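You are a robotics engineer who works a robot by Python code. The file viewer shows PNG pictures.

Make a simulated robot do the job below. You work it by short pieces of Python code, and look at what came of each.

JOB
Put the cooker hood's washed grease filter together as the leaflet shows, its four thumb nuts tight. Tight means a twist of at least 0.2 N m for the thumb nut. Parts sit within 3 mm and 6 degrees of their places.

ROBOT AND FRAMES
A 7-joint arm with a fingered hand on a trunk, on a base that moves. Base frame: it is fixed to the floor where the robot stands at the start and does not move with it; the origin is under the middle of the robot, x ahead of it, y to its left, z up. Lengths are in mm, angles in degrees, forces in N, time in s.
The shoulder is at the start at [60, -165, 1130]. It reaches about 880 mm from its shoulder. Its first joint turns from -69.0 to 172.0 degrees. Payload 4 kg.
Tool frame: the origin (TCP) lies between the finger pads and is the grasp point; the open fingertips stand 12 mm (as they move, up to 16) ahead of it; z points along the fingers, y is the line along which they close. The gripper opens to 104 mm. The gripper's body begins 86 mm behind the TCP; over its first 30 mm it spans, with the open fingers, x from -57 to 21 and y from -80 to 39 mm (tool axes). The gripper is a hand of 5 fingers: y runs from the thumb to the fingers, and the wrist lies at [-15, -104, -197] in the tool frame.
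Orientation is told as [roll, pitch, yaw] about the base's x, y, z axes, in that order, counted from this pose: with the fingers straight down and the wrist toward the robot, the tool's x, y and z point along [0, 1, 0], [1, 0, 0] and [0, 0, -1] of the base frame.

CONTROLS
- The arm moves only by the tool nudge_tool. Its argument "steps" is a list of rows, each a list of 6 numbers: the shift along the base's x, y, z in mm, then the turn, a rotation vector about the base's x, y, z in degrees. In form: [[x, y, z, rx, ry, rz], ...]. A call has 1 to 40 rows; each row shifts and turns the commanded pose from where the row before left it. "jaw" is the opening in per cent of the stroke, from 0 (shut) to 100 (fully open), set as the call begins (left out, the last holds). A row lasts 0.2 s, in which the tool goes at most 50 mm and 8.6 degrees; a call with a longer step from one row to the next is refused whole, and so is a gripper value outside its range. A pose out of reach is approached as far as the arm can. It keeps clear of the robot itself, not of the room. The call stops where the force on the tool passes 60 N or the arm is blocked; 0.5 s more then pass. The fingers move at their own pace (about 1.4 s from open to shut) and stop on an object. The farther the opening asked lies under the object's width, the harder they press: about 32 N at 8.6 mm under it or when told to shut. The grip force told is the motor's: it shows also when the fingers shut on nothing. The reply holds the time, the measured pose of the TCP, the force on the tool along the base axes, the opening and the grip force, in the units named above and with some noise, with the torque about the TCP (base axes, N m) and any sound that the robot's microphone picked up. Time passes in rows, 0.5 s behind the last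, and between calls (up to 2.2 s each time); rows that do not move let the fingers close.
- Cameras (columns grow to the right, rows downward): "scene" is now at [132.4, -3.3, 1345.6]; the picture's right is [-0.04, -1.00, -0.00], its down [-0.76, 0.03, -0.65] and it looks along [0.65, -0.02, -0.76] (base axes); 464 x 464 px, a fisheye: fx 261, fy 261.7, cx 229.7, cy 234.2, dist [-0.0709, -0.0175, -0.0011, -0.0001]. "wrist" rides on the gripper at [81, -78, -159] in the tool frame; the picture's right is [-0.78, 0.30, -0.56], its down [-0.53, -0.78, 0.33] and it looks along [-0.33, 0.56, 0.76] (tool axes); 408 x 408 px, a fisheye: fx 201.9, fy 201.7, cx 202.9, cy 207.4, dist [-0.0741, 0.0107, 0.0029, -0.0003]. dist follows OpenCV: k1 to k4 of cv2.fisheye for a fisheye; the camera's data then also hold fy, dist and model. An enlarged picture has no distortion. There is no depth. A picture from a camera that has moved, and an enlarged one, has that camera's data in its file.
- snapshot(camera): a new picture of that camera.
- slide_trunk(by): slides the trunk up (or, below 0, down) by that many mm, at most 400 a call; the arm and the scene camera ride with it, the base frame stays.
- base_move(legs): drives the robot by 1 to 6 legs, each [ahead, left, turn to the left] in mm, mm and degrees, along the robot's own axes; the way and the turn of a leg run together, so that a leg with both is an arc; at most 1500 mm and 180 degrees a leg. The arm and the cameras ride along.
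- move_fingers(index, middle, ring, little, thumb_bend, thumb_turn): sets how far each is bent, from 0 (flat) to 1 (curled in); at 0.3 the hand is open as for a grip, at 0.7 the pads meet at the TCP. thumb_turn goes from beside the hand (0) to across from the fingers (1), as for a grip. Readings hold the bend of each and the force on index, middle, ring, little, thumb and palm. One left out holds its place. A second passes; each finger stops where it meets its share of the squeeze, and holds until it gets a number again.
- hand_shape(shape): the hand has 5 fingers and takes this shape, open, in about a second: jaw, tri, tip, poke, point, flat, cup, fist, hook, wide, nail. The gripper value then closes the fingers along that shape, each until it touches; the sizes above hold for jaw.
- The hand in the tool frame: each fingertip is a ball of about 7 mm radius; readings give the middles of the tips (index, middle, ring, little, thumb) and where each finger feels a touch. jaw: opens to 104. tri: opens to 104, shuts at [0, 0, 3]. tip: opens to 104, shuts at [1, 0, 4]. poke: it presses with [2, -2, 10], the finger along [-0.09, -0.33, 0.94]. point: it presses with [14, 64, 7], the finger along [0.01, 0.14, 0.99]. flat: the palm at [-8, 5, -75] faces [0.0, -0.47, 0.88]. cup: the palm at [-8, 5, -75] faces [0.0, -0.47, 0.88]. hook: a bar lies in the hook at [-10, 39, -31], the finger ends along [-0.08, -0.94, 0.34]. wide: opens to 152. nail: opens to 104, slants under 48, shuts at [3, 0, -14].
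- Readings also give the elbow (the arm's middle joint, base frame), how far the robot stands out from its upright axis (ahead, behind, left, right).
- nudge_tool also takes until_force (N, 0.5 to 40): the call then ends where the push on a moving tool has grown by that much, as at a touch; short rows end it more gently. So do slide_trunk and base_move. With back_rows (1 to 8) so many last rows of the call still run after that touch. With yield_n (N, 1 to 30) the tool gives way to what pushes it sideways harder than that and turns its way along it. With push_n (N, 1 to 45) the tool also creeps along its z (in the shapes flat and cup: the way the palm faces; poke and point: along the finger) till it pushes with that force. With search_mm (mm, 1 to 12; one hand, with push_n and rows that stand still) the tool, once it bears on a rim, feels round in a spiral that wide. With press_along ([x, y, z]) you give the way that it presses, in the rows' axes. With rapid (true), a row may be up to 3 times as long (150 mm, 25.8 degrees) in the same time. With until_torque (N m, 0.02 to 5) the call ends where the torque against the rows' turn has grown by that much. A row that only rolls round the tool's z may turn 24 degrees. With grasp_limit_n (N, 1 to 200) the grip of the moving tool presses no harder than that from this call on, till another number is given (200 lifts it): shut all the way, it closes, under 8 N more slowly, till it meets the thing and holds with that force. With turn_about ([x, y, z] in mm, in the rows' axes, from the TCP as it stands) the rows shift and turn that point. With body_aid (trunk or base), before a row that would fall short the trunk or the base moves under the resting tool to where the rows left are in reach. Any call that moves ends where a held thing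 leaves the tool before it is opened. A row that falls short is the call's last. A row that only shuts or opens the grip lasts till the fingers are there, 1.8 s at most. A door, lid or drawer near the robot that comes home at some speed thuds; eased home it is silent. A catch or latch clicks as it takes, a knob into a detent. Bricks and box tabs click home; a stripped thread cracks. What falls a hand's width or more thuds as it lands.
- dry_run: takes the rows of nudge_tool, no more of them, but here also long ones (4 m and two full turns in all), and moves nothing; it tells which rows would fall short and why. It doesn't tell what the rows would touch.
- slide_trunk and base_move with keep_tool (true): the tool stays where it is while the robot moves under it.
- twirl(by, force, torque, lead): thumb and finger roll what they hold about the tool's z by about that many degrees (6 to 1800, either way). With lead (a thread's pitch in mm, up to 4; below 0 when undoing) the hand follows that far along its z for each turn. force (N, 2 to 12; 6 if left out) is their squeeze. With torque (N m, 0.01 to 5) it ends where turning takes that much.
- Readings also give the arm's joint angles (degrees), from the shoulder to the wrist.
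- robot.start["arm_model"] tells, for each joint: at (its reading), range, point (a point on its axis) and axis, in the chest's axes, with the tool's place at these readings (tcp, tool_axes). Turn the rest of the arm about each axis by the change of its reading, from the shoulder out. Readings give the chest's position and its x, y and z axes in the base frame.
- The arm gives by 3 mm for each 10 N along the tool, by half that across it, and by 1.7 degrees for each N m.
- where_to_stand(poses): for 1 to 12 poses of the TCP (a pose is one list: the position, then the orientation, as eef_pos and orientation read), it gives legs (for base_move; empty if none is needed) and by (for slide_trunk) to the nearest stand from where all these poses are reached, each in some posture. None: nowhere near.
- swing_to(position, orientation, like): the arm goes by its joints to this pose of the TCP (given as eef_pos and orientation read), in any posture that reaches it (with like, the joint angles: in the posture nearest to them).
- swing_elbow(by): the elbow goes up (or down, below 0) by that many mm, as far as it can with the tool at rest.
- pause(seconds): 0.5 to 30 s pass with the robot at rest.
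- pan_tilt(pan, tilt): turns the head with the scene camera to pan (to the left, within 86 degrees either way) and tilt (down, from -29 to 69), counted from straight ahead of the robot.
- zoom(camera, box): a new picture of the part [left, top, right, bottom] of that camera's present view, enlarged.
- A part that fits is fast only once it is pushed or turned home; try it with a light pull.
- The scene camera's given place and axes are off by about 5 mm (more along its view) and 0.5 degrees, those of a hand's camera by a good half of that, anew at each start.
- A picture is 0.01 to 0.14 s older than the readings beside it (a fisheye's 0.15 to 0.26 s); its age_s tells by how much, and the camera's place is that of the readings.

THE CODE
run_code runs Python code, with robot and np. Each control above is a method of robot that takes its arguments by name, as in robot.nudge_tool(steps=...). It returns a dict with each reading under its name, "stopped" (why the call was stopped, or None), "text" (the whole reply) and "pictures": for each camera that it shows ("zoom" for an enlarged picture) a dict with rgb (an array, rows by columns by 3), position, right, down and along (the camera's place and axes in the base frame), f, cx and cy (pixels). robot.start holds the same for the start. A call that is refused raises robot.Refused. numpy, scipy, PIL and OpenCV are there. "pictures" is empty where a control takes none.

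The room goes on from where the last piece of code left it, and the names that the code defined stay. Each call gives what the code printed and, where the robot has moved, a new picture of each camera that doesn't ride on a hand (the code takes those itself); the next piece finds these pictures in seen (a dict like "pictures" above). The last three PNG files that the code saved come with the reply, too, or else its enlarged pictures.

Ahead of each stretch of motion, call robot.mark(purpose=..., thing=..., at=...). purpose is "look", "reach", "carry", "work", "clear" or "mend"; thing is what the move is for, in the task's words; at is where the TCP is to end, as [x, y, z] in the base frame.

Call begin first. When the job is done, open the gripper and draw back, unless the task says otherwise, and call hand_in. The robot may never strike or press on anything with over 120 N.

Request:
begin()

```text
The code runs in /workdir/runs/start0.
t: 0.0
eef_pos: [256.4, 179.6, 1052.9]
orientation: [0.0, 0.1, 0.0]
contact_force: [0.2, 0.1, 0.3]
ft_torque: [0.0, 0.0, 0.02]
finger_gap: 103.5
finger_force: 0.1
shape: jaw
bend: [0.3, 0.3, 0.3, 0.3, 0.3, 0.97]
finger forces: [0.1, 0.0, 0.1, 0.0, 0.0, 0.0]
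fingertips: [[5.0, 58.2, 3.2], [-10.8, 59.5, 4.1], [-28.3, 59.3, -0.1], [-42.9, 56.8, -18.7], [-0.5, -58.9, 2.1]]
joint angles: [126.8, -9.2, -82.0, 120.5, 93.8, -97.0, 129.9]
elbow: [324.8, -89.5, 1328.6]
trunk travel left (down, up): [-625.0, 285.0]
robot x, y, heading: [-1.2, -1.0, -0.1]
stands out: [408.0, 240.0, 240.0, 240.0]
chest position: [0.3, 0.6, 1130.3]
chest axes: [[1.0, 0.0, -0.0017], [0.0, 1.0, 0.0002], [0.0017, -0.0002, 1.0]]
head pan, tilt: [-2.1, 49.1]
at 0 s; pictures: scene
```

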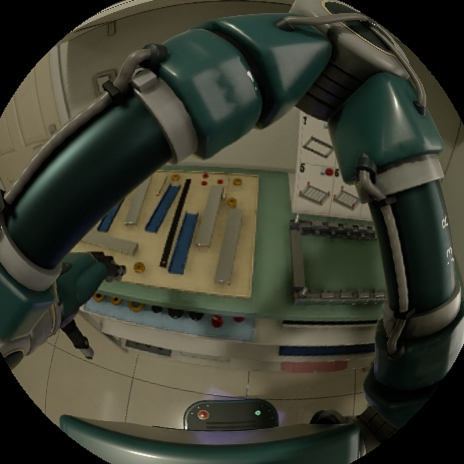

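```python
import json
from PIL import Image
s=robot.start
for k,v in s.items():
    if k not in('pictures','text'): print(k, v)
print(s['pictures'].keys())
for k,p in s['pictures'].items():
    print(k,{a:(b if a!='rgb' else b.shape) for a,b in p.items()})
r=robot.snapshot(camera='wrist')
p=r['pictures']['wrist']
print({a:(b if a!='rgb' else b.shape) for a,b in p.items()})
Image.fromarray(p['rgb']).resize((816,816),Image.LANCZOS).save('w.png')
r=robot.zoom(camera='scene',box=[70,150,270,350])
p=r['pictures']['zoom']
print({a:(b if a!='rgb' else b.shape) for a,b in p.items()})
Image.fromarray(p['rgb']).save('z1.png')
r=robot.zoom(camera='scene',box=[260,110,460,310])
Image.fromarray(r['pictures']['zoom']['rgb']).save('z2.png')
```

```text
stopped None
t 0.0
eef_pos [256.4, 179.6, 1052.9]
orientation [0.0, 0.1, 0.0]
contact_force [0.2, 0.1, 0.3]
ft_torque [0.0, 0.0, 0.02]
finger_gap 103.5
finger_force 0.1
shape jaw
bend [0.3, 0.3, 0.3, 0.3, 0.3, 0.97]
finger forces [0.1, 0.0, 0.1, 0.0, 0.0, 0.0]
fingertips [[5.0, 58.2, 3.2], [-10.8, 59.5, 4.1], [-28.3, 59.3, -0.1], [-42.9, 56.8, -18.7], [-0.5, -58.9, 2.1]]
joint angles [126.8, -9.2, -82.0, 120.5, 93.8, -97.0, 129.9]
elbow [324.8, -89.5, 1328.6]
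trunk travel left (down, up) [-625.0, 285.0]
robot x, y, heading [-1.2, -1.0, -0.1]
stands out [408.0, 240.0, 240.0, 240.0]
chest position [0.3, 0.6, 1130.3]
chest axes [[1.0, 0.0, -0.0017], [0.0, 1.0, 0.0002], [0.0017, -0.0002, 1.0]]
head pan, tilt [-2.1, 49.1]
arm_model {'at': [126.77, -9.18, -82.05, 120.5, 93.84, -97.02, 129.91], 'range': [[-66.0, 170.0], [-23.0, 147.0], [-147.0, 147.0], [2.0, 144.0], [-164.0, 164.0], [-115.0, 115.0], [-172.0, 172.0]], 'point': [[58.1, -94.8, 0.0], [58.1, -164.8, 0.0], [138.6, -148.5, 60.5], [322.4, -91.0, 201.7], [274.3, -0.3, 182.7], [147.9, 165.4, 120.2], [181.1, 165.3, 76.4]], 'axis': [[0.0, -1.0, 0.0002], [0.6, -0.0002, -0.8], [0.7897, 0.1596, 0.5923], [-0.5766, -0.1364, 0.8055], [-0.5812, 0.7614, -0.2871], [0.6115, 0.6415, 0.4632], [0.6039, -0.0001, -0.7971]], 'slides': [False, False, False, False, False, False, False], 'tcp': [252.8, 180.3, -76.8], 'tool_axes': [[0.0001, 1.0, 0.0], [1.0, -0.0001, 0.0026], [0.0026, 0.0, -1.0]]}
dict_keys(['scene', 'wrist'])
scene {'position': array([ 132.4,   -3.3, 1345.6]), 'right': array([-3.730e-02, -9.993e-01, -1.000e-04]), 'down': array([-0.756 ,  0.0283, -0.6539]), 'along': array([ 0.6535, -0.0243, -0.7566]), 'f': 261.0, 'cx': 229.7, 'cy': 234.2, 'fy': 261.7, 'dist': array([-0.0709, -0.0175, -0.0011, -0.0001]), 'model': 'fisheye', 'age_s': 0.198, 'rgb': (464, 464, 3)}
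wrist {'position': array([ 178.6,  261.8, 1212.8]), 'right': array([ 0.2966, -0.7764,  0.5561]), 'down': array([-0.7773, -0.5345, -0.3318]), 'along': array([ 0.5549, -0.3339, -0.762 ]), 'f': 201.9, 'cx': 202.9, 'cy': 207.4, 'fy': 201.7, 'dist': array([-0.0741,  0.0107,  0.0029, -0.0003]), 'model': 'fisheye', 'age_s': 0.179, 'rgb': (408, 408, 3)}
{'position': array([ 178.6,  261.8, 1212.8]), 'right': array([ 0.2966, -0.7764,  0.5561]), 'down': array([-0.7773, -0.5345, -0.3318]), 'along': array([ 0.5549, -0.3339, -0.762 ]), 'f': 201.9, 'cx': 202.9, 'cy': 207.4, 'fy': 201.7, 'dist': array([-0.0741,  0.0107,  0.0029, -0.0003]), 'model': 'fisheye', 'age_s': 0.179, 'rgb': (408, 408, 3)}
{'position': array([ 132.4,   -3.3, 1345.6]), 'right': array([-3.730e-02, -9.993e-01, -1.000e-04]), 'down': array([-0.756 ,  0.0283, -0.6539]), 'along': array([ 0.6535, -0.0243, -0.7566]), 'f': 459.9, 'cx': 383.4, 'cy': 188.1, 'age_s': 0.198, 'rgb': (464, 464, 3)}
at 0 s; pictures: w.png, z1.png, z2.png
```

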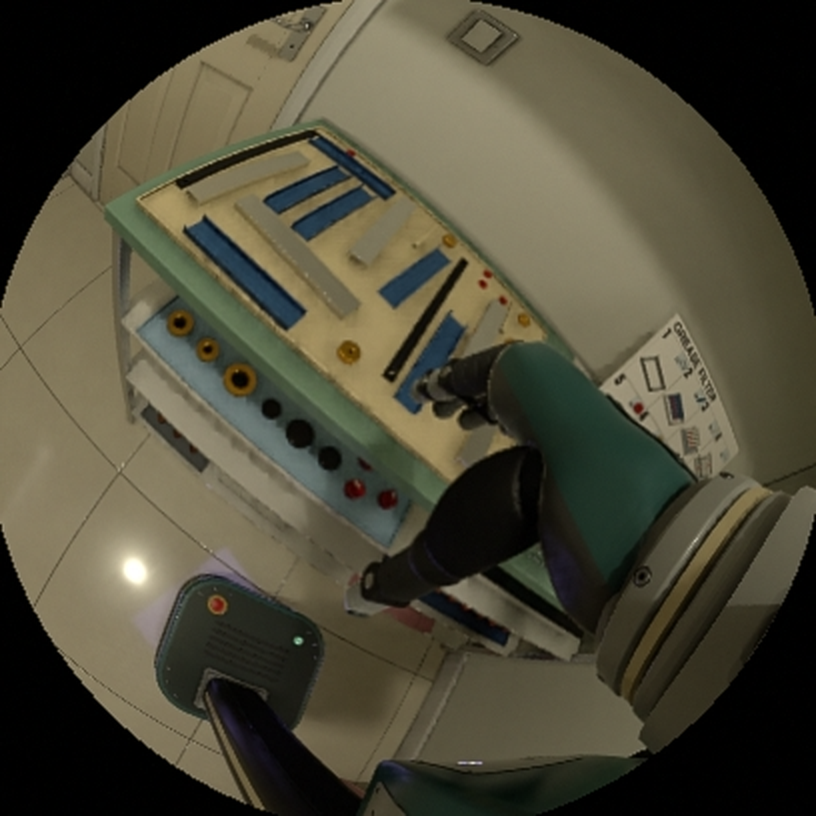

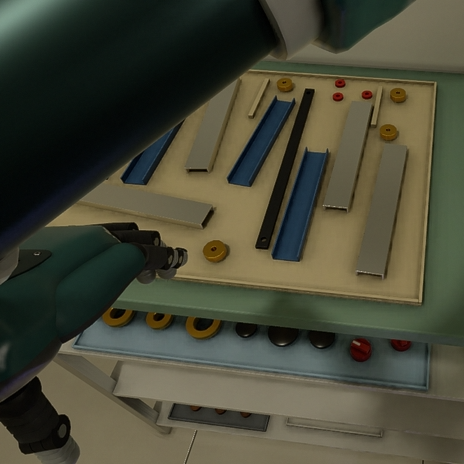

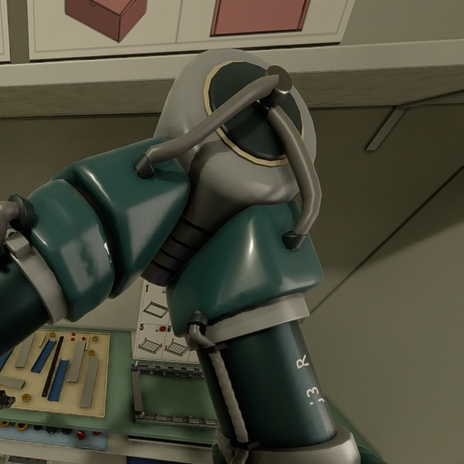

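```python
def Z(cam,box,name,scale=2):
    r=robot.zoom(camera=cam,box=box)
    p=r['pictures']['zoom']
    im=Image.fromarray(p['rgb'])
    im.resize((im.width*scale,im.height*scale),Image.LANCZOS).save(name)
    return p
p1=Z('wrist',[295,150,380,235],'z1.png')
p2=Z('scene',[285,120,375,210],'z2.png')
p3=Z('scene',[280,205,390,315],'z3.png')
```

```text
at 0 s; pictures: z1.png, z2.png, z3.png
```

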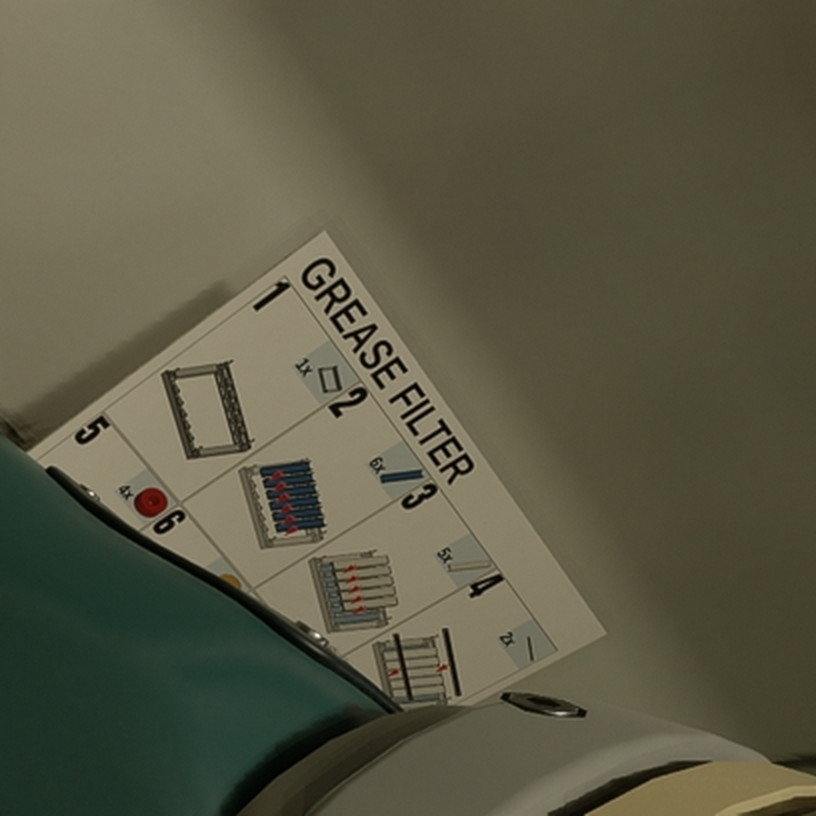

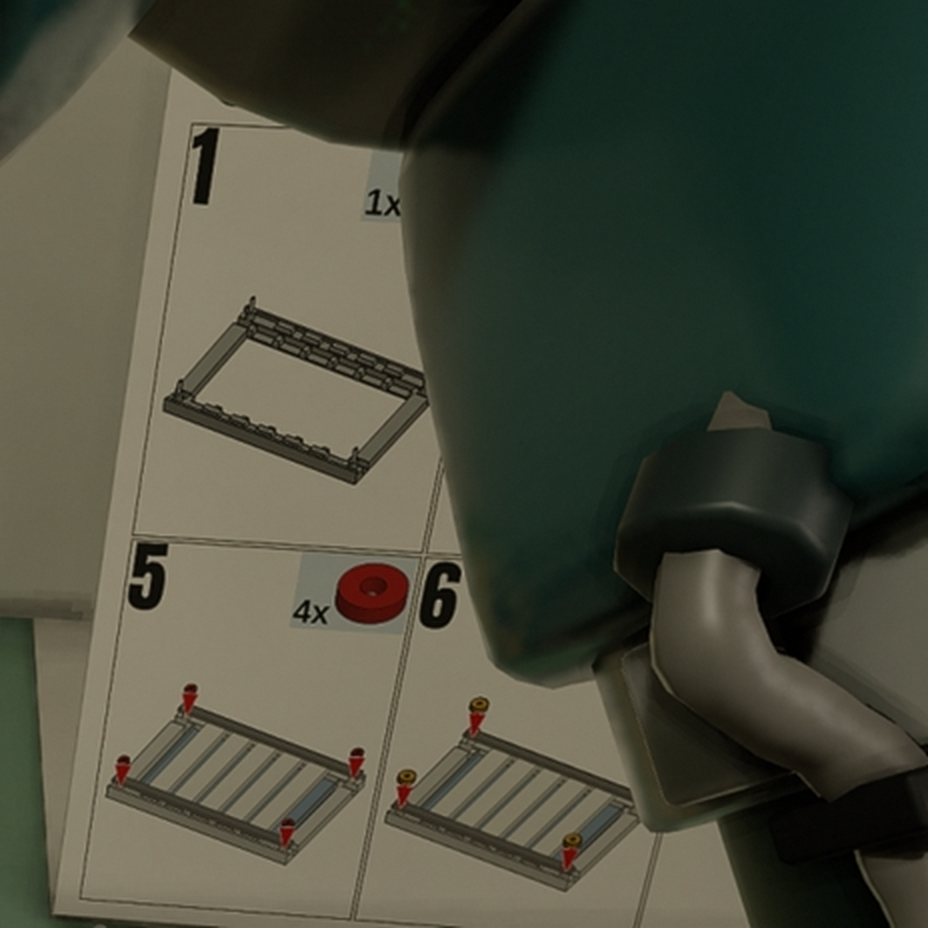

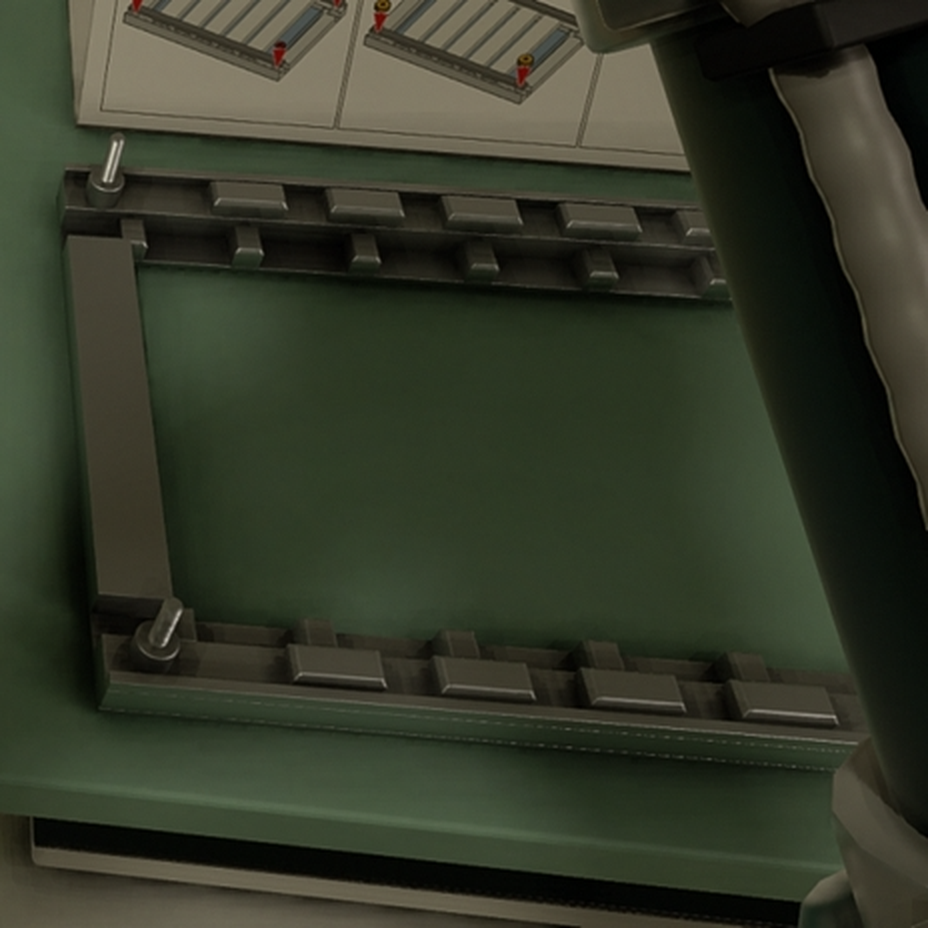

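```python
p1=Z('wrist',[322,185,362,225],'z1.png')
p2=Z('wrist',[335,205,375,245],'z2.png')
p3=Z('wrist',[60,55,200,195],'z3.png')
```

```text
at 0 s; pictures: z1.png, z2.png, z3.png
```

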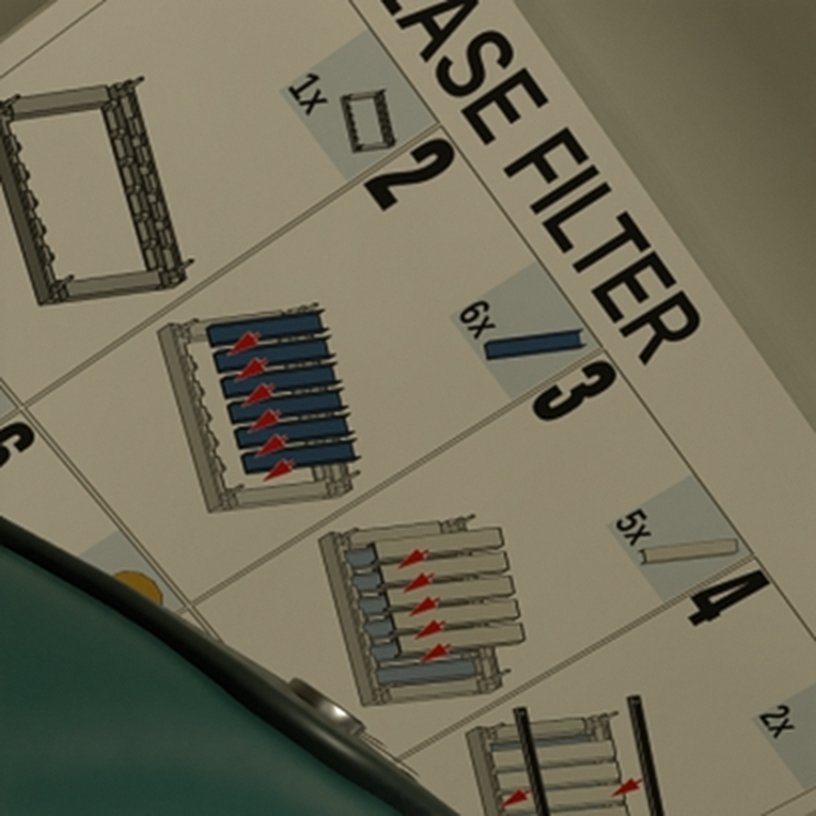

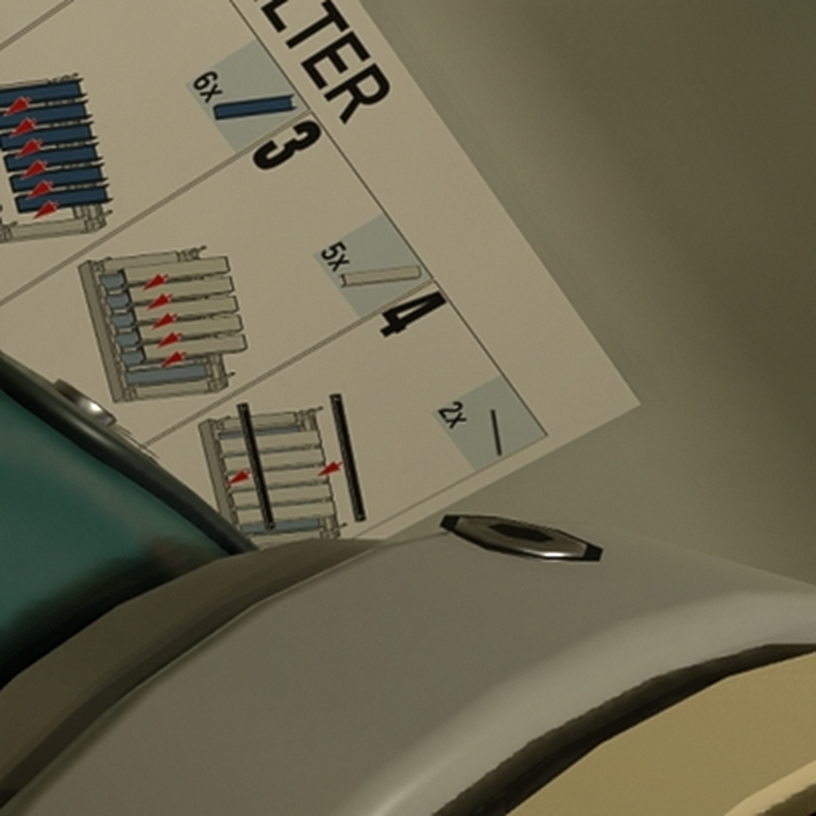

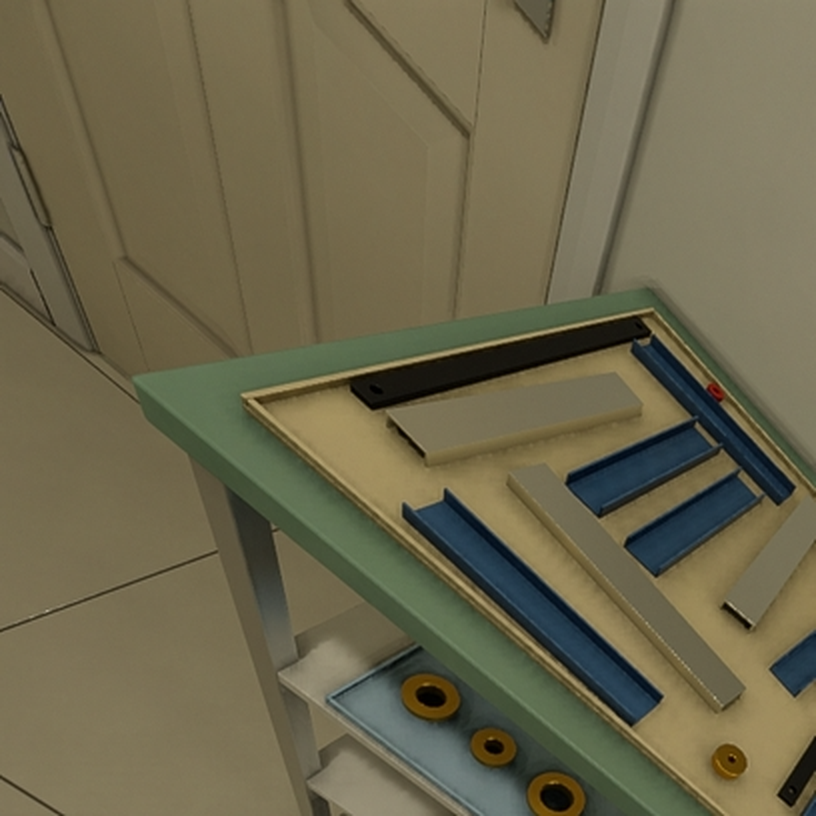

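```python
import cv2
from scipy.spatial.transform import Rotation as Rot
from scipy.optimize import least_squares
np.set_printoptions(precision=2,suppress=True,linewidth=160)
def camR(p):
    R=np.array([p['right'],p['down'],p['along']],float)
    U,_,Vt=np.linalg.svd(R); return U@Vt
def proj(p,X):
    X=np.asarray(X,float); sh=X.shape[:-1]; X=X.reshape(-1,3)
    c=(X-np.asarray(p['position']))@camR(p).T
    fx=p['f']; fy=p.get('fy',fx)
    if p.get('model')=='fisheye':
        r=np.hypot(c[:,0],c[:,1]); th=np.arctan2(r,c[:,2]); k=p['dist']
        td=th*(1+k[0]*th**2+k[1]*th**4+k[2]*th**6+k[3]*th**8)
        s=td/np.maximum(r,1e-9)
        uv=np.stack([fx*c[:,0]*s+p['cx'],fy*c[:,1]*s+p['cy']],1)
    else:
        uv=np.stack([fx*c[:,0]/c[:,2]+p['cx'],fy*c[:,1]/c[:,2]+p['cy']],1)
        uv[c[:,2]<=0]=-1e4
    return uv.reshape(sh+(2,))
def ray(p,uv):
    fx=p['f']; fy=p.get('fy',fx)
    x=(uv[0]-p['cx'])/fx; y=(uv[1]-p['cy'])/fy
    if p.get('model')=='fisheye':
        td=np.hypot(x,y); th=td; k=p['dist']
        for i in range(30):
            th=td/(1+k[0]*th**2+k[1]*th**4+k[2]*th**6+k[3]*th**8)
        d=np.array([x/td*np.sin(th),y/td*np.sin(th),np.cos(th)])
    else: d=np.array([x,y,1.]); d/=np.linalg.norm(d)
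    return camR(p).T@d
def onz(p,uv,z):
    d=ray(p,uv); o=np.asarray(p['position'],float); return o+d*(z-o[2])/d[2]
def tri(obs):
    A=np.zeros((3,3)); b=np.zeros(3)
    for p,uv in obs:
        d=ray(p,uv); M=np.eye(3)-np.outer(d,d); A+=M; b+=M@p['position']
    X=np.linalg.solve(A,b)
    e=[np.linalg.norm(np.cross(X-p['position'],ray(p,uv))) for p,uv in obs]
    return X,np.array(e)
S0=robot.start['pictures']['scene']; W0=robot.start['pictures']['wrist']
print(tri([(S0,(139,267.5)),(W0,(174.3,175.5))]))
print(tri([(S0,(232,203)),(W0,(257,171))]))
print(tri([(S0,(237.5,182.5)),(W0,(261.5,160))]))
print(tri([(S0,(176,178)),(W0,(224.5,120.5))]))
pa=Z('scene',[120,248,160,288],'z1.png')
pb=Z('wrist',[160,160,200,200],'z2.png')
print({a:b for a,b in pa.items() if a!='rgb'})
print({a:b for a,b in pb.items() if a!='rgb'})
```

```text
(array([464.22, 199.97, 854.77]), array([2.89, 2.89]))
(array([674.2 , -27.59, 860.98]), array([7.23, 7.23]))
(array([772.41, -50.5 , 851.  ]), array([2.48, 2.48]))
(array([807.63, 146.1 , 852.41]), array([3.23, 3.23]))
{'position': array([ 132.4,   -3.3, 1345.6]), 'right': array([-0.04, -1.  , -0.  ]), 'down': array([-0.76,  0.03, -0.65]), 'along': array([ 0.65, -0.02, -0.76]), 'f': 1730.9, 'cx': 871.1, 'cy': -11.0, 'age_s': 0.198}
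{'position': array([ 178.6,  261.8, 1212.8]), 'right': array([ 0.3 , -0.78,  0.56]), 'down': array([-0.78, -0.53, -0.33]), 'along': array([ 0.55, -0.33, -0.76]), 'f': 1522.0, 'cx': 383.3, 'cy': 418.5, 'age_s': 0.179}
at 0 s; pictures: z1.png, z2.png
```

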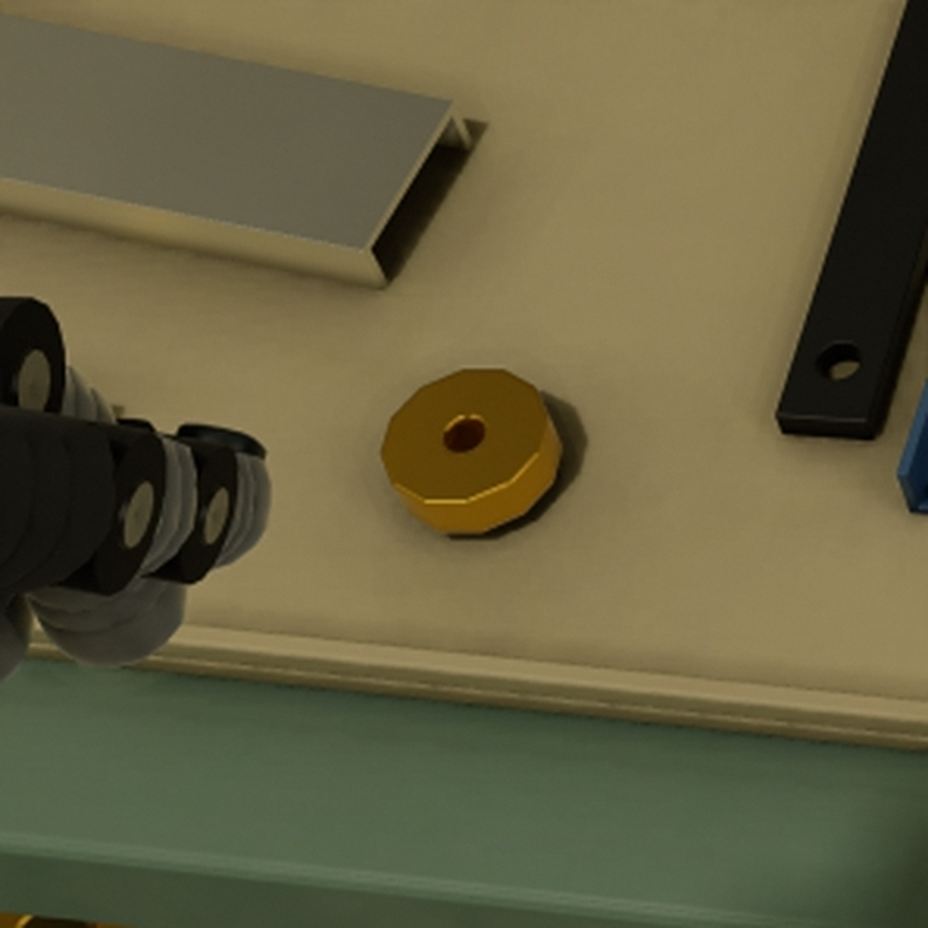

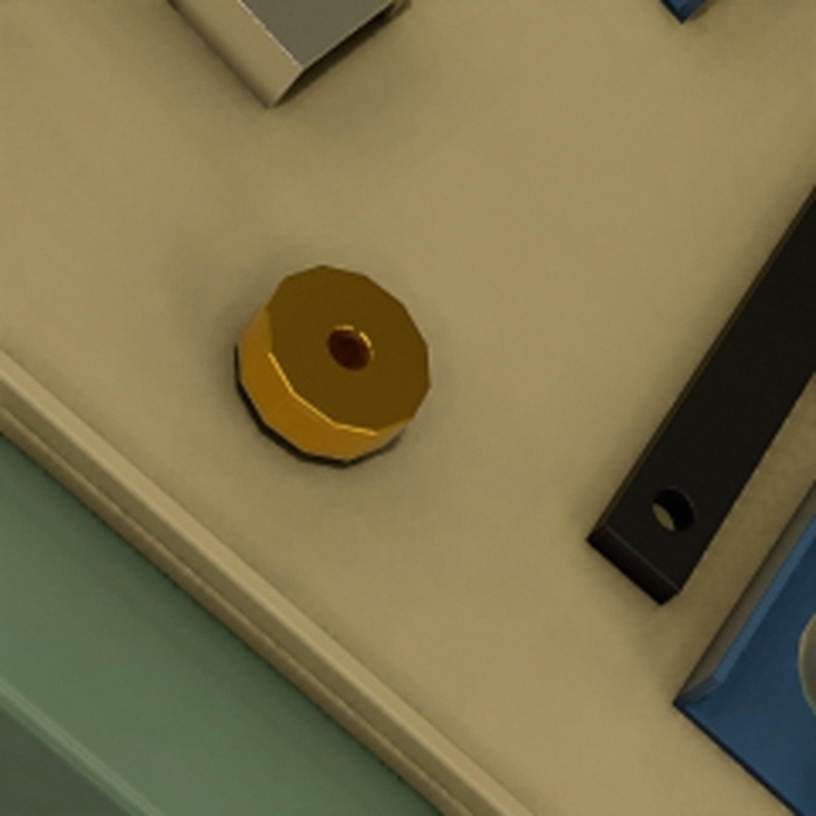

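```python
import time
print(tri([(pa,(463/2,432/2)),(pb,(350/2,347/2))]))
print(tri([(pa,(839/2,360/2)),(pb,(673/2,509/2))]))
print(tri([(pa,(385/2,288/2)),(pb,(273/2,106/2))]))
print(tri([(pa,(369/2,250/2)),(pb,(303/2,68/2))]))
def capture(cam,pts,step=50,pad=6):
    """tiles covering the 3D pts"""
    base=robot.snapshot(camera=cam)['pictures'][cam]
    uv=proj(base,np.asarray(pts).reshape(-1,3)); N=base['rgb'].shape[0]
    ok=(uv[:,0]>0)&(uv[:,0]<N)&(uv[:,1]>0)&(uv[:,1]<N)&(np.hypot(uv[:,0]-N/2,uv[:,1]-N/2)<N*0.56)
    uv=uv[ok]
    u0=uv.min(0)
    cells=set(map(tuple,((uv-u0)//step).astype(int)))
    tiles=[]
    for i,j in sorted(cells):
        b=[u0[0]+i*step-pad,u0[1]+j*step-pad,u0[0]+(i+1)*step+pad,u0[1]+(j+1)*step+pad]
        b=[int(np.clip(v,0,N)) for v in b]
        try: tiles.append(robot.zoom(camera=cam,box=b)['pictures']['zoom'])
        except Exception as e: print('zoom fail',b,e)
    return {'base':base,'tiles':tiles}
def sample(cap,X,pose=None):
    out=np.zeros(X.shape[:-1]+(3,),np.uint8); best=np.full(X.shape[:-1],-1e9)
    for k,p in enumerate([cap['base']]+cap['tiles']):
        q=dict(p)
        if pose is not None: q.update(pose)
        uv=proj(q,X).astype(np.float32); N=p['rgb'].shape[0]
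        m=np.minimum(np.minimum(uv[...,0],N-1-uv[...,0]),np.minimum(uv[...,1],N-1-uv[...,1]))
        sc=np.where(m>1,(m if k else -1.),-1e10)
        sel=sc>best
        if sel.any():
            im=cv2.remap(p['rgb'],uv[...,0],uv[...,1],cv2.INTER_CUBIC)
            out[sel]=im[sel]; best[sel]=sc[sel]
    return out
def grid(z,xr,yr,res):
    xs=np.arange(xr[1],xr[0],-res); ys=np.arange(yr[1],yr[0],-res)
    X,Y=np.meshgrid(xs,ys,indexing='ij'); return np.stack([X,Y,np.full_like(X,z,dtype=float)],-1).astype(float)
def ortho(cap,z,xr,yr,res,name=None,gs=50,pose=None,gain=1.4):
    im=sample(cap,grid(z,xr,yr,res),pose)
    if name:
        o=np.clip(255*(im/255.)**0.75*gain/1.2,0,255).astype(np.uint8).copy()
        if gs:
            for x in np.arange(np.ceil(xr[0]/gs)*gs,xr[1],gs):
                r=int(round((xr[1]-x)/res)); cv2.line(o,(0,r),(12,r),(255,255,0),1); cv2.putText(o,str(int(x)),(14,r+4),0,0.4,(255,255,0),1)
                for y in np.arange(np.ceil(yr[0]/gs)*gs,yr[1],gs):
                    c=int(round((yr[1]-y)/res)); cv2.drawMarker(o,(c,r),(255,0,255),cv2.MARKER_CROSS,5,1)
            for y in np.arange(np.ceil(yr[0]/gs)*gs,yr[1],gs):
                c=int(round((yr[1]-y)/res)); cv2.line(o,(c,0),(c,12),(255,255,0),1); cv2.putText(o,str(int(y)),(c-14,24),0,0.4,(255,255,0),1)
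        Image.fromarray(o).save(name)
    return im
t0=time.time()
G=grid(845,(380,860),(-480,680),10)
capS0=capture('scene',G); capW0=capture('wrist',G,step=40)
print(len(capS0['tiles']),len(capW0['tiles']),time.time()-t0)
ortho(capS0,845,(380,860),(-480,680),0.8,'z1.png'); ortho(capW0,845,(380,860),(-480,680),0.8,'z2.png');
```

```text
(array([461.9 , 198.21, 861.34]), array([2.43, 2.43]))
(array([479.7 , 139.84, 853.46]), array([2.49, 2.49]))
(array([502.06, 223.83, 848.36]), array([2.8, 2.8]))
(array([503.05, 223.93, 858.27]), array([2.77, 2.77]))
24 34 57.4910683631897
at 0 s; pictures: z1.png, z2.png
```

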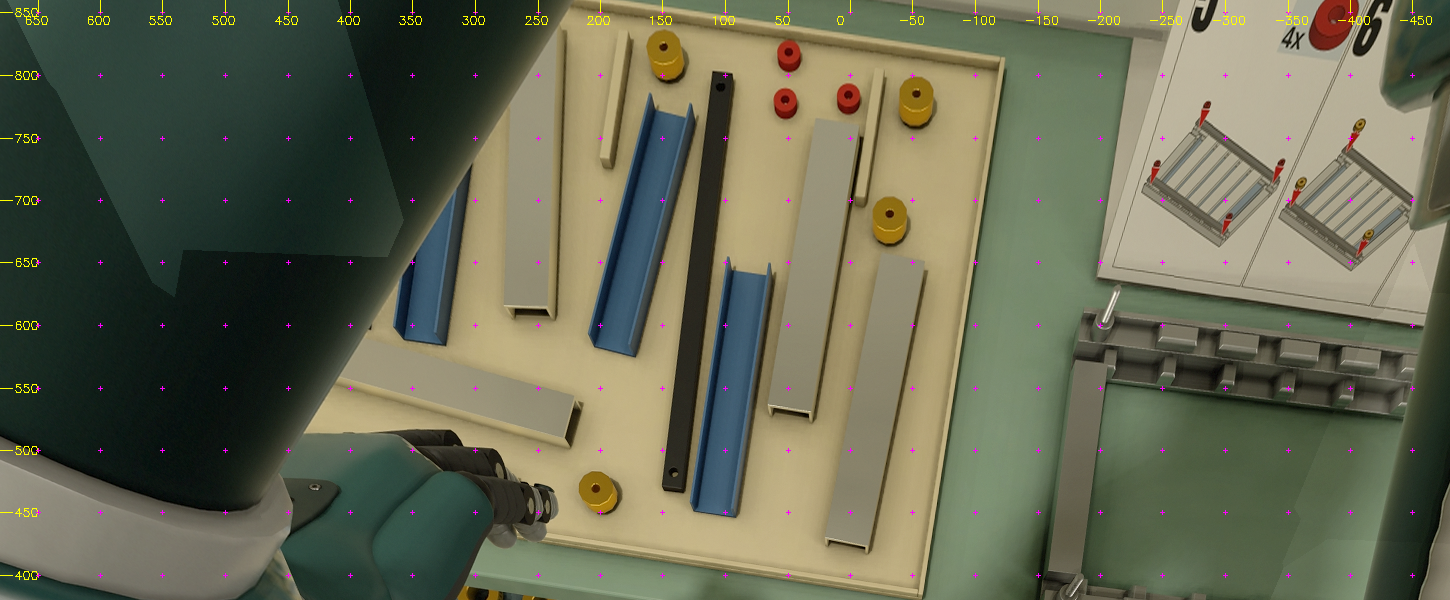

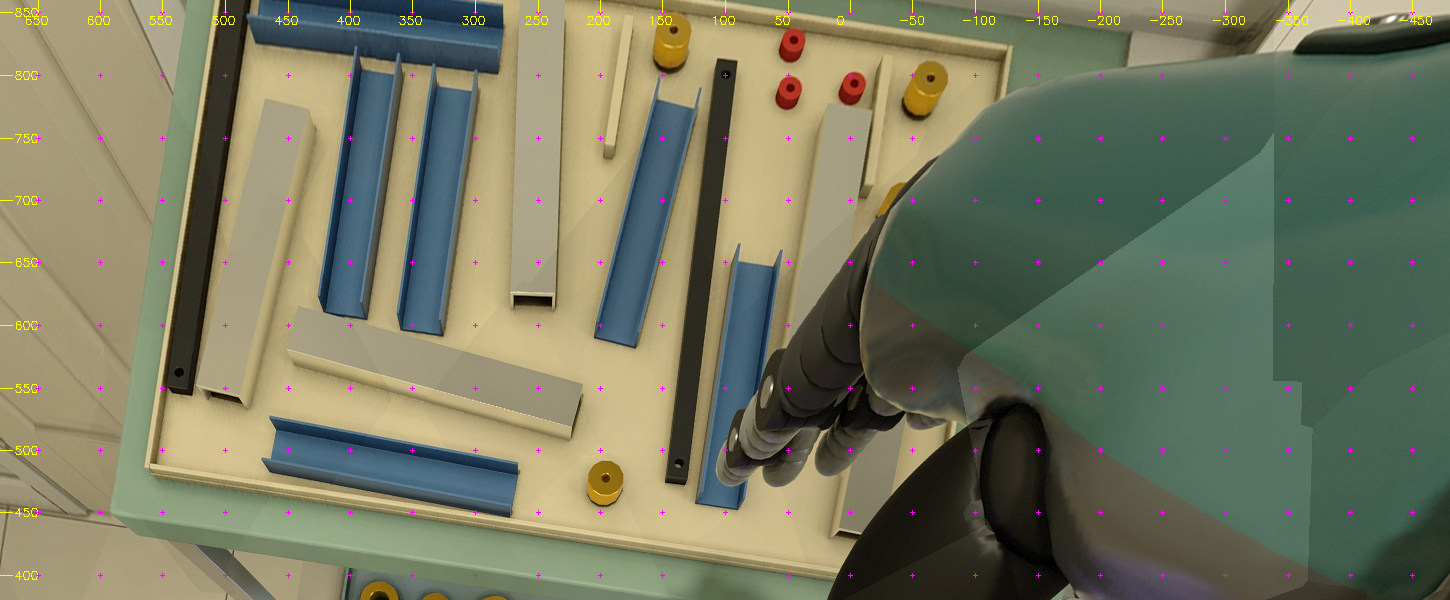

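```python
def bright(a,g=0.65): return np.clip(255*(a/255.)**g,0,255).astype(np.uint8)
Image.fromarray(bright(capS0['base']['rgb'])).resize((1160,1160),Image.LANCZOS).save('z1.png')
Image.fromarray(bright(capW0['base']['rgb'])).resize((1020,1020),Image.LANCZOS).save('z2.png')
r=robot.zoom(camera='scene',box=[130,260,400,460]); Image.fromarray(bright(r['pictures']['zoom']['rgb'])).resize((928,928),Image.LANCZOS).save('z3.png')
```

```text
at 0 s; pictures: z1.png, z2.png, z3.png
```

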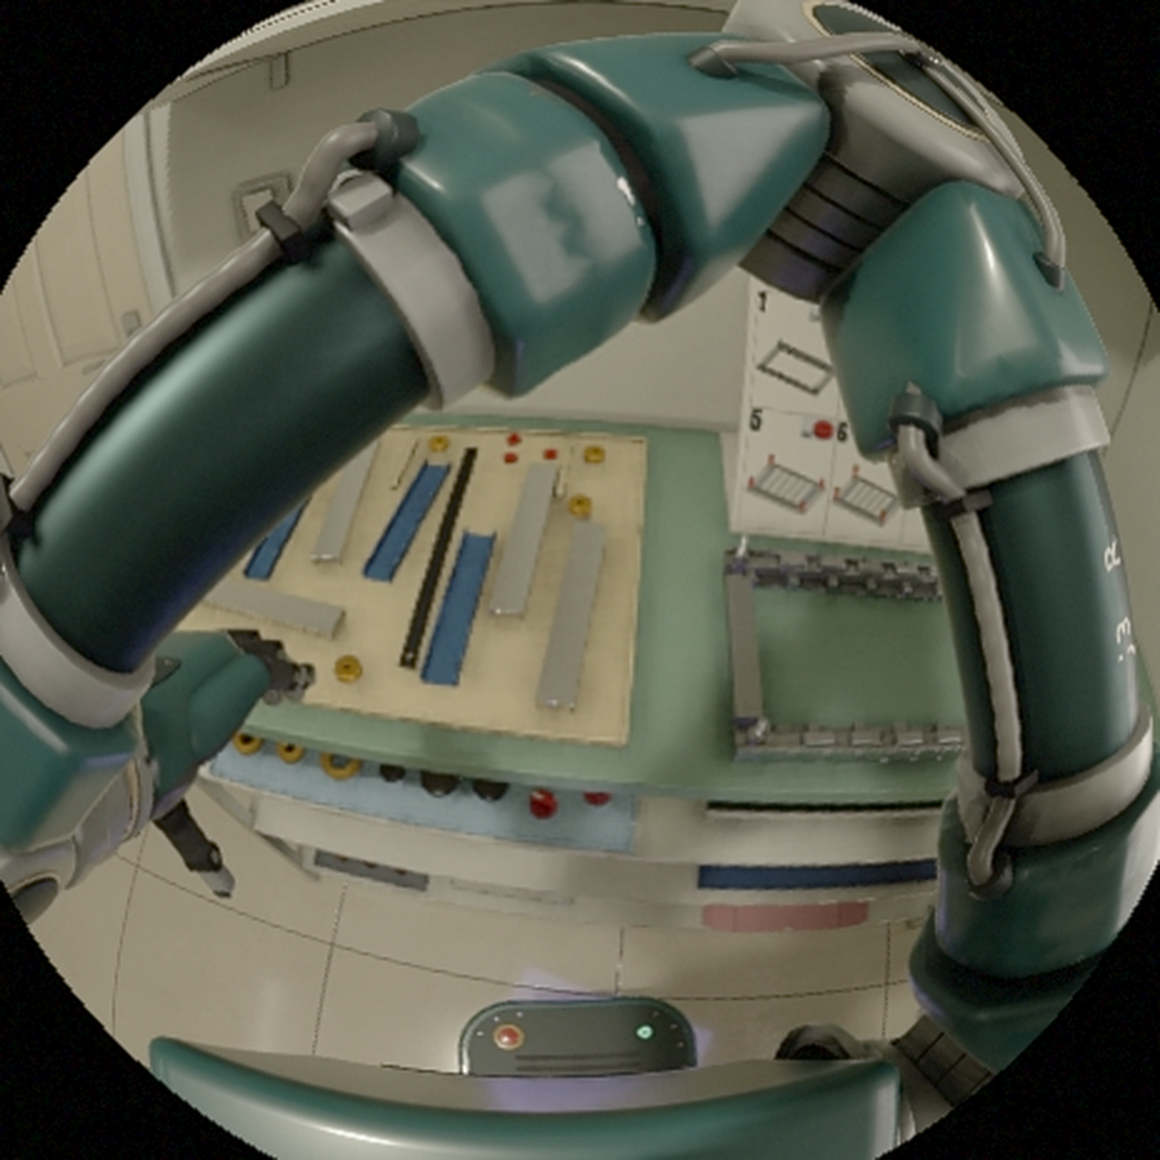

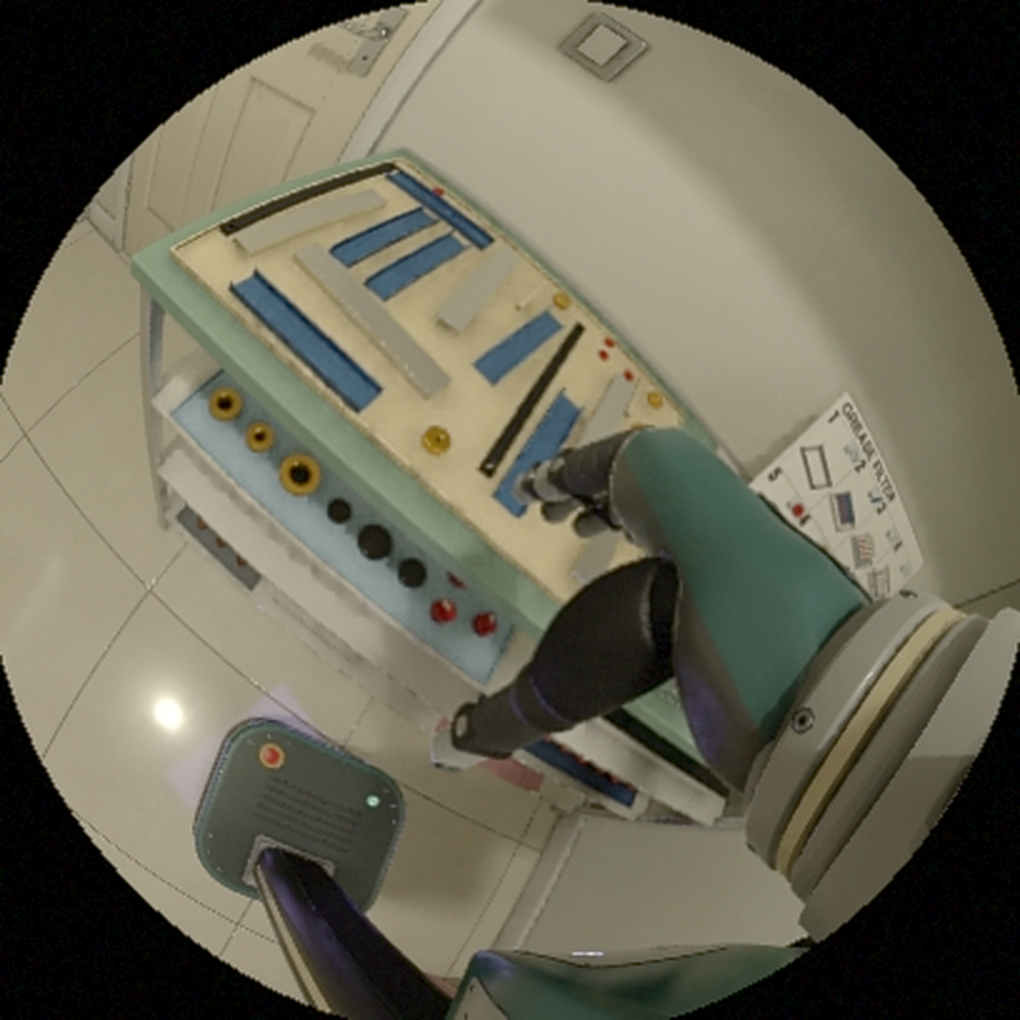

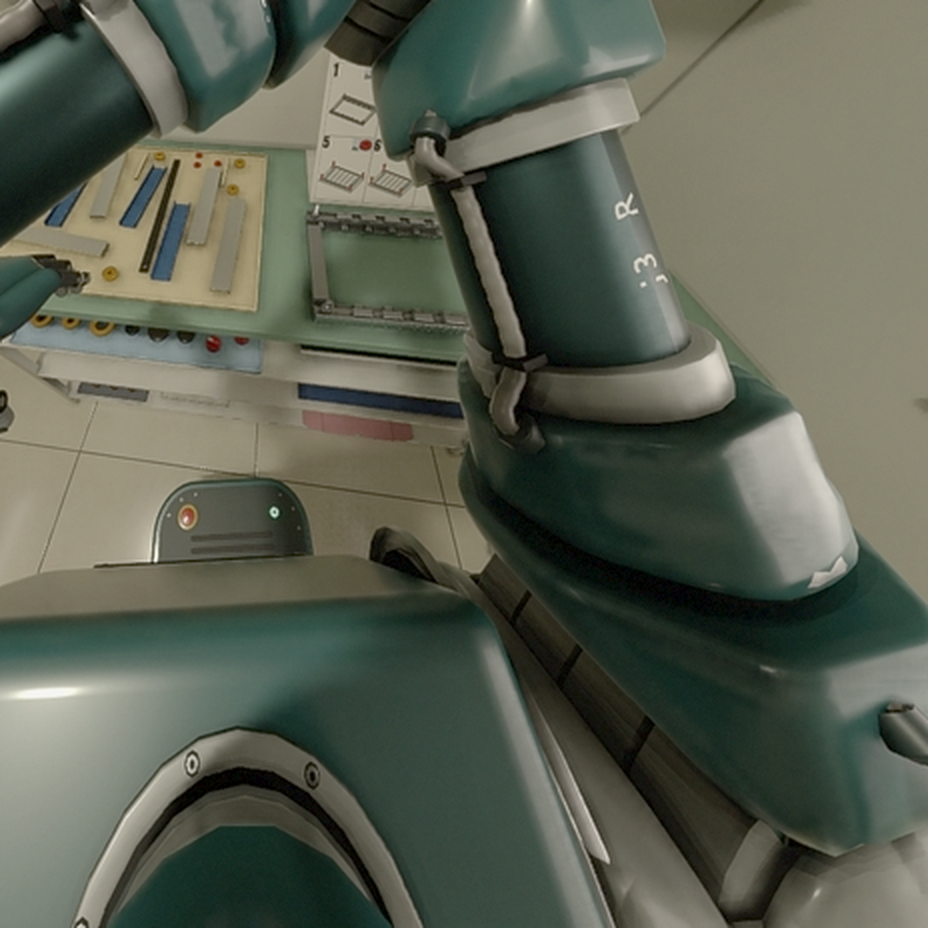

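```python
for uv in [(497/2.5,975/2.5),(553/2.5,835/2.5),(165/2.5,525/2.5),(200/2.5,760/2.5),(400/2.5,790/2.5)]: print(onz(W0,uv,0))
for uv in [(133/2.5,258/2.5),(400/2.5,150/2.5),(547/2.5,612/2.5)]: print('top',onz(W0,uv,845))
p=r['pictures']['zoom']
for uv in [(675/2,275/2),(780/2,390/2),(270/2,338/2),(460/2,360/2)]: print('topS',onz(p,uv,845))
AM=robot.start['arm_model']
q0=np.array(AM['at']); PT=np.array(AM['point']); AX=np.array(AM['axis']); AX/=np.linalg.norm(AX,axis=1)[:,None]
LIM=np.array(AM['range']); TCP0=np.array(AM['tcp']); TA=np.array(AM['tool_axes']).T
U,_,Vt=np.linalg.svd(TA); TA=U@Vt
RD=np.array([[0,1,0],[1,0,0],[0,0,-1.]]).T
def ori2R(o): return Rot.from_euler('xyz',o,degrees=True).as_matrix()@RD
def R2ori(R): return Rot.from_matrix(R@RD.T).as_euler('xyz',degrees=True)
def fk(q):
    R=np.eye(3); t=np.zeros(3); pts=[]; axs=[]
    for i in range(7):
        pts.append(R@PT[i]+t); axs.append(R@AX[i])
        Ri=Rot.from_rotvec(AX[i]*np.radians(q[i]-q0[i])).as_matrix()
        t=t+R@(PT[i]-Ri@PT[i]); R=R@Ri
    return R@TCP0+t,R@TA,np.array(pts),np.array(axs)
def ik(pos,Rt,qi,stand=(0,0,0,1130),w=0.02,qref=None):
    Rb=Rot.from_euler('z',stand[2],degrees=True).as_matrix(); c=np.array([stand[0],stand[1],stand[3]])
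    pl=Rb.T@(np.asarray(pos)-c); Rl=Rb.T@Rt
    qr=np.array(qi if qref is None else qref)
    def f(q):
        p,R,_,_=fk(q)
        return np.r_[p-pl,Rot.from_matrix(R@Rl.T).as_rotvec()*300,w*(q-qr)]
    s=least_squares(f,np.clip(qi,LIM[:,0]+2.1,LIM[:,1]-2.1),bounds=(LIM[:,0]+2,LIM[:,1]-2))
    pts=fk(s.x)[2]@Rb.T+c
    return s.x,np.linalg.norm(s.fun[:6]),pts
rng=np.random.default_rng(0)
def iks(pos,ori,stand=(0,0,0,1130),n=12):
    out=[]
    for i in range(n):
        q,e,pts=ik(pos,ori2R(ori),rng.uniform(LIM[:,0],LIM[:,1]),stand,w=0.002)
        out.append((e,q,pts))
    out.sort(key=lambda a:(a[0]>1,a[2][3][2] if a[0]<1 else a[0]))
    return out
for pos,ori in [([548,95,860],[0,0,83]),([470,-220,870],[0,0,83]),([440,-460,870],[0,0,83])]:
    print(pos)
    for e,q,pts in iks(pos,ori): print('  ',round(e,1),q.round(0),pts[3].round(0))
```

```text
[-368.48 -775.91    0.  ]
[ 176.44 -787.16    0.  ]
[464.58 569.27   0.  ]
[ 14.66 227.68   0.  ]
[ 171.7  -260.39    0.  ]
top [449.59 586.49 845.  ]
top [938.16 514.45 845.  ]
top [382.32  27.53 845.  ]
topS [ 425.   -822.32  845.  ]
topS [ 233.01 -791.88  845.  ]
topS [335.79 -75.21 845.  ]
topS [ 291.18 -357.53  845.  ]
[548, 95, 860]
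   0.0 [  39.  -17.   -7.   83. -153.  108.  124.] [280. -62. 893.]
   0.0 [ 47.   4. -34.  83.  56. -92. -37.] [ 320. -180.  913.]
   0.0 [ 51.  10. -42.  83.  64. -86. -34.] [ 331. -208.  931.]
   0.0 [ 109.   12. -133.   83.  -24.   28.  123.] [ 379. -222. 1227.]
   0.0 [ 115.    5. -145.   83.    4.   26.  102.] [ 373. -185. 1259.]
   70.2 [ 112.   14. -135.  100.  -90.   10. -170.] [ 372. -231. 1243.]
   70.2 [ 112.   14. -135.  100.  -90.   10. -170.] [ 372. -231. 1243.]
   70.2 [ 112.   14. -135.  100.  -90.   10. -170.] [ 372. -231. 1243.]
   109.6 [  93.  -21.  145.   28. -102.  -80.  -92.] [ 380.  -54. 1130.]
   109.6 [  93.  -21.  145.   28. -102.  -80.  -92.] [ 380.  -54. 1130.]
   115.8 [-64. 145.  50. 108. -48.  21. 137.] [ 322. -347. 1245.]
   301.1 [168. 145. 145. 138.  23. -45. -27.] [  15. -350.  848.]
[470, -220, 870]
   0.0 [  28.   33.    0.  102.   76. -111.  -56.] [ 209. -349.  886.]
   0.0 [  28.   33.   -0.  102.   76. -111.  -55.] [ 208. -352.  888.]
   0.0 [  28.   38.   -4.  102.   80. -106.  -54.] [ 202. -372.  901.]
   0.0 [ 29.  45. -12. 102. -94.  98. 126.] [ 194. -403.  928.]
   0.0 [ 123.   60. -145.  102.  -37.   46.  102.] [ 217. -454. 1213.]
   0.0 [107. -21. 122. 102.  92.  96.  21.] [ 371.  -59. 1214.]
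   0.0 [ 107.  -21.  123.  102.  -88.  -96. -159.] [ 371.  -60. 1215.]
   0.0 [123.  -6. 145. 102.  75.  74.  24.] [ 352. -139. 1300.]
   98.2 [123.  -4. 145. 119. -90. -71. 170.] [ 352. -151. 1302.]
   163.9 [168.  47. 145. 125.  27.  35.  29.] [ 120. -422. 1344.]
   171.8 [  81.   19.  145.    4. -106. -108. -105.] [ 370. -287. 1067.]
   326.7 [161. 127. 145. 142. 162.  50. 170.] [   4. -431.  925.]
[440, -460, 870]
   0.0 [ 26.  56.   6.  72. -92. 113.  92.] [ 159. -449.  972.]
   0.0 [-60. 103.  38.  72. -38.  77.  76.] [ 145. -493. 1163.]
   0.0 [-59. 104.  38.  72. -38.  77.  76.] [ 145. -492. 1164.]
   0.0 [-46. 112.  12.  72. -22.  72.  67.] [ 167. -478. 1207.]
   0.0 [111.  21. 128.  72.  65.  92.  19.] [ 353. -304. 1229.]
   0.0 [ -49.  135.  -19.   72. -162.  -71. -138.] [ 247. -412. 1270.]
   80.7 [  93.    9.  103.   89.  -90. -112.  170.] [ 391. -236. 1144.]
   80.7 [  93.    9.  103.   89.  -90. -112.  170.] [ 391. -236. 1144.]
   80.7 [  93.    9.  103.   89.  -90. -112.  170.] [ 391. -236. 1144.]
   116.3 [ 168.   63.  145.   96.  162.  -50. -125.] [ 104. -472. 1269.]
   323.8 [-64. 103.  13.  49. 162. -92. 170.] [ 142. -494. 1149.]
   565.9 [ 168.  114.  -52.  142. -162. -113.    2.] [  21. -483. 1014.]
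at 0 s; pictures: none, as the robot has not moved
```

```python
def ZB(cam,box,name,scale=2,g=0.6):
    p=robot.zoom(camera=cam,box=box)['pictures']['zoom']
    im=Image.fromarray(bright(p['rgb'],g)); im.resize((int(im.width*scale),int(im.height*scale)),Image.BICUBIC).save(name)
    return p
fa=ZB('scene',[286,208,336,258],'z1.png',2.5)
fb=ZB('scene',[286,268,336,318],'z2.png',2.5)
fc=ZB('scene',[160,228,210,278],'z3.png',2.5)
```

```text
at 0 s; pictures: z1.png, z2.png, z3.png
```

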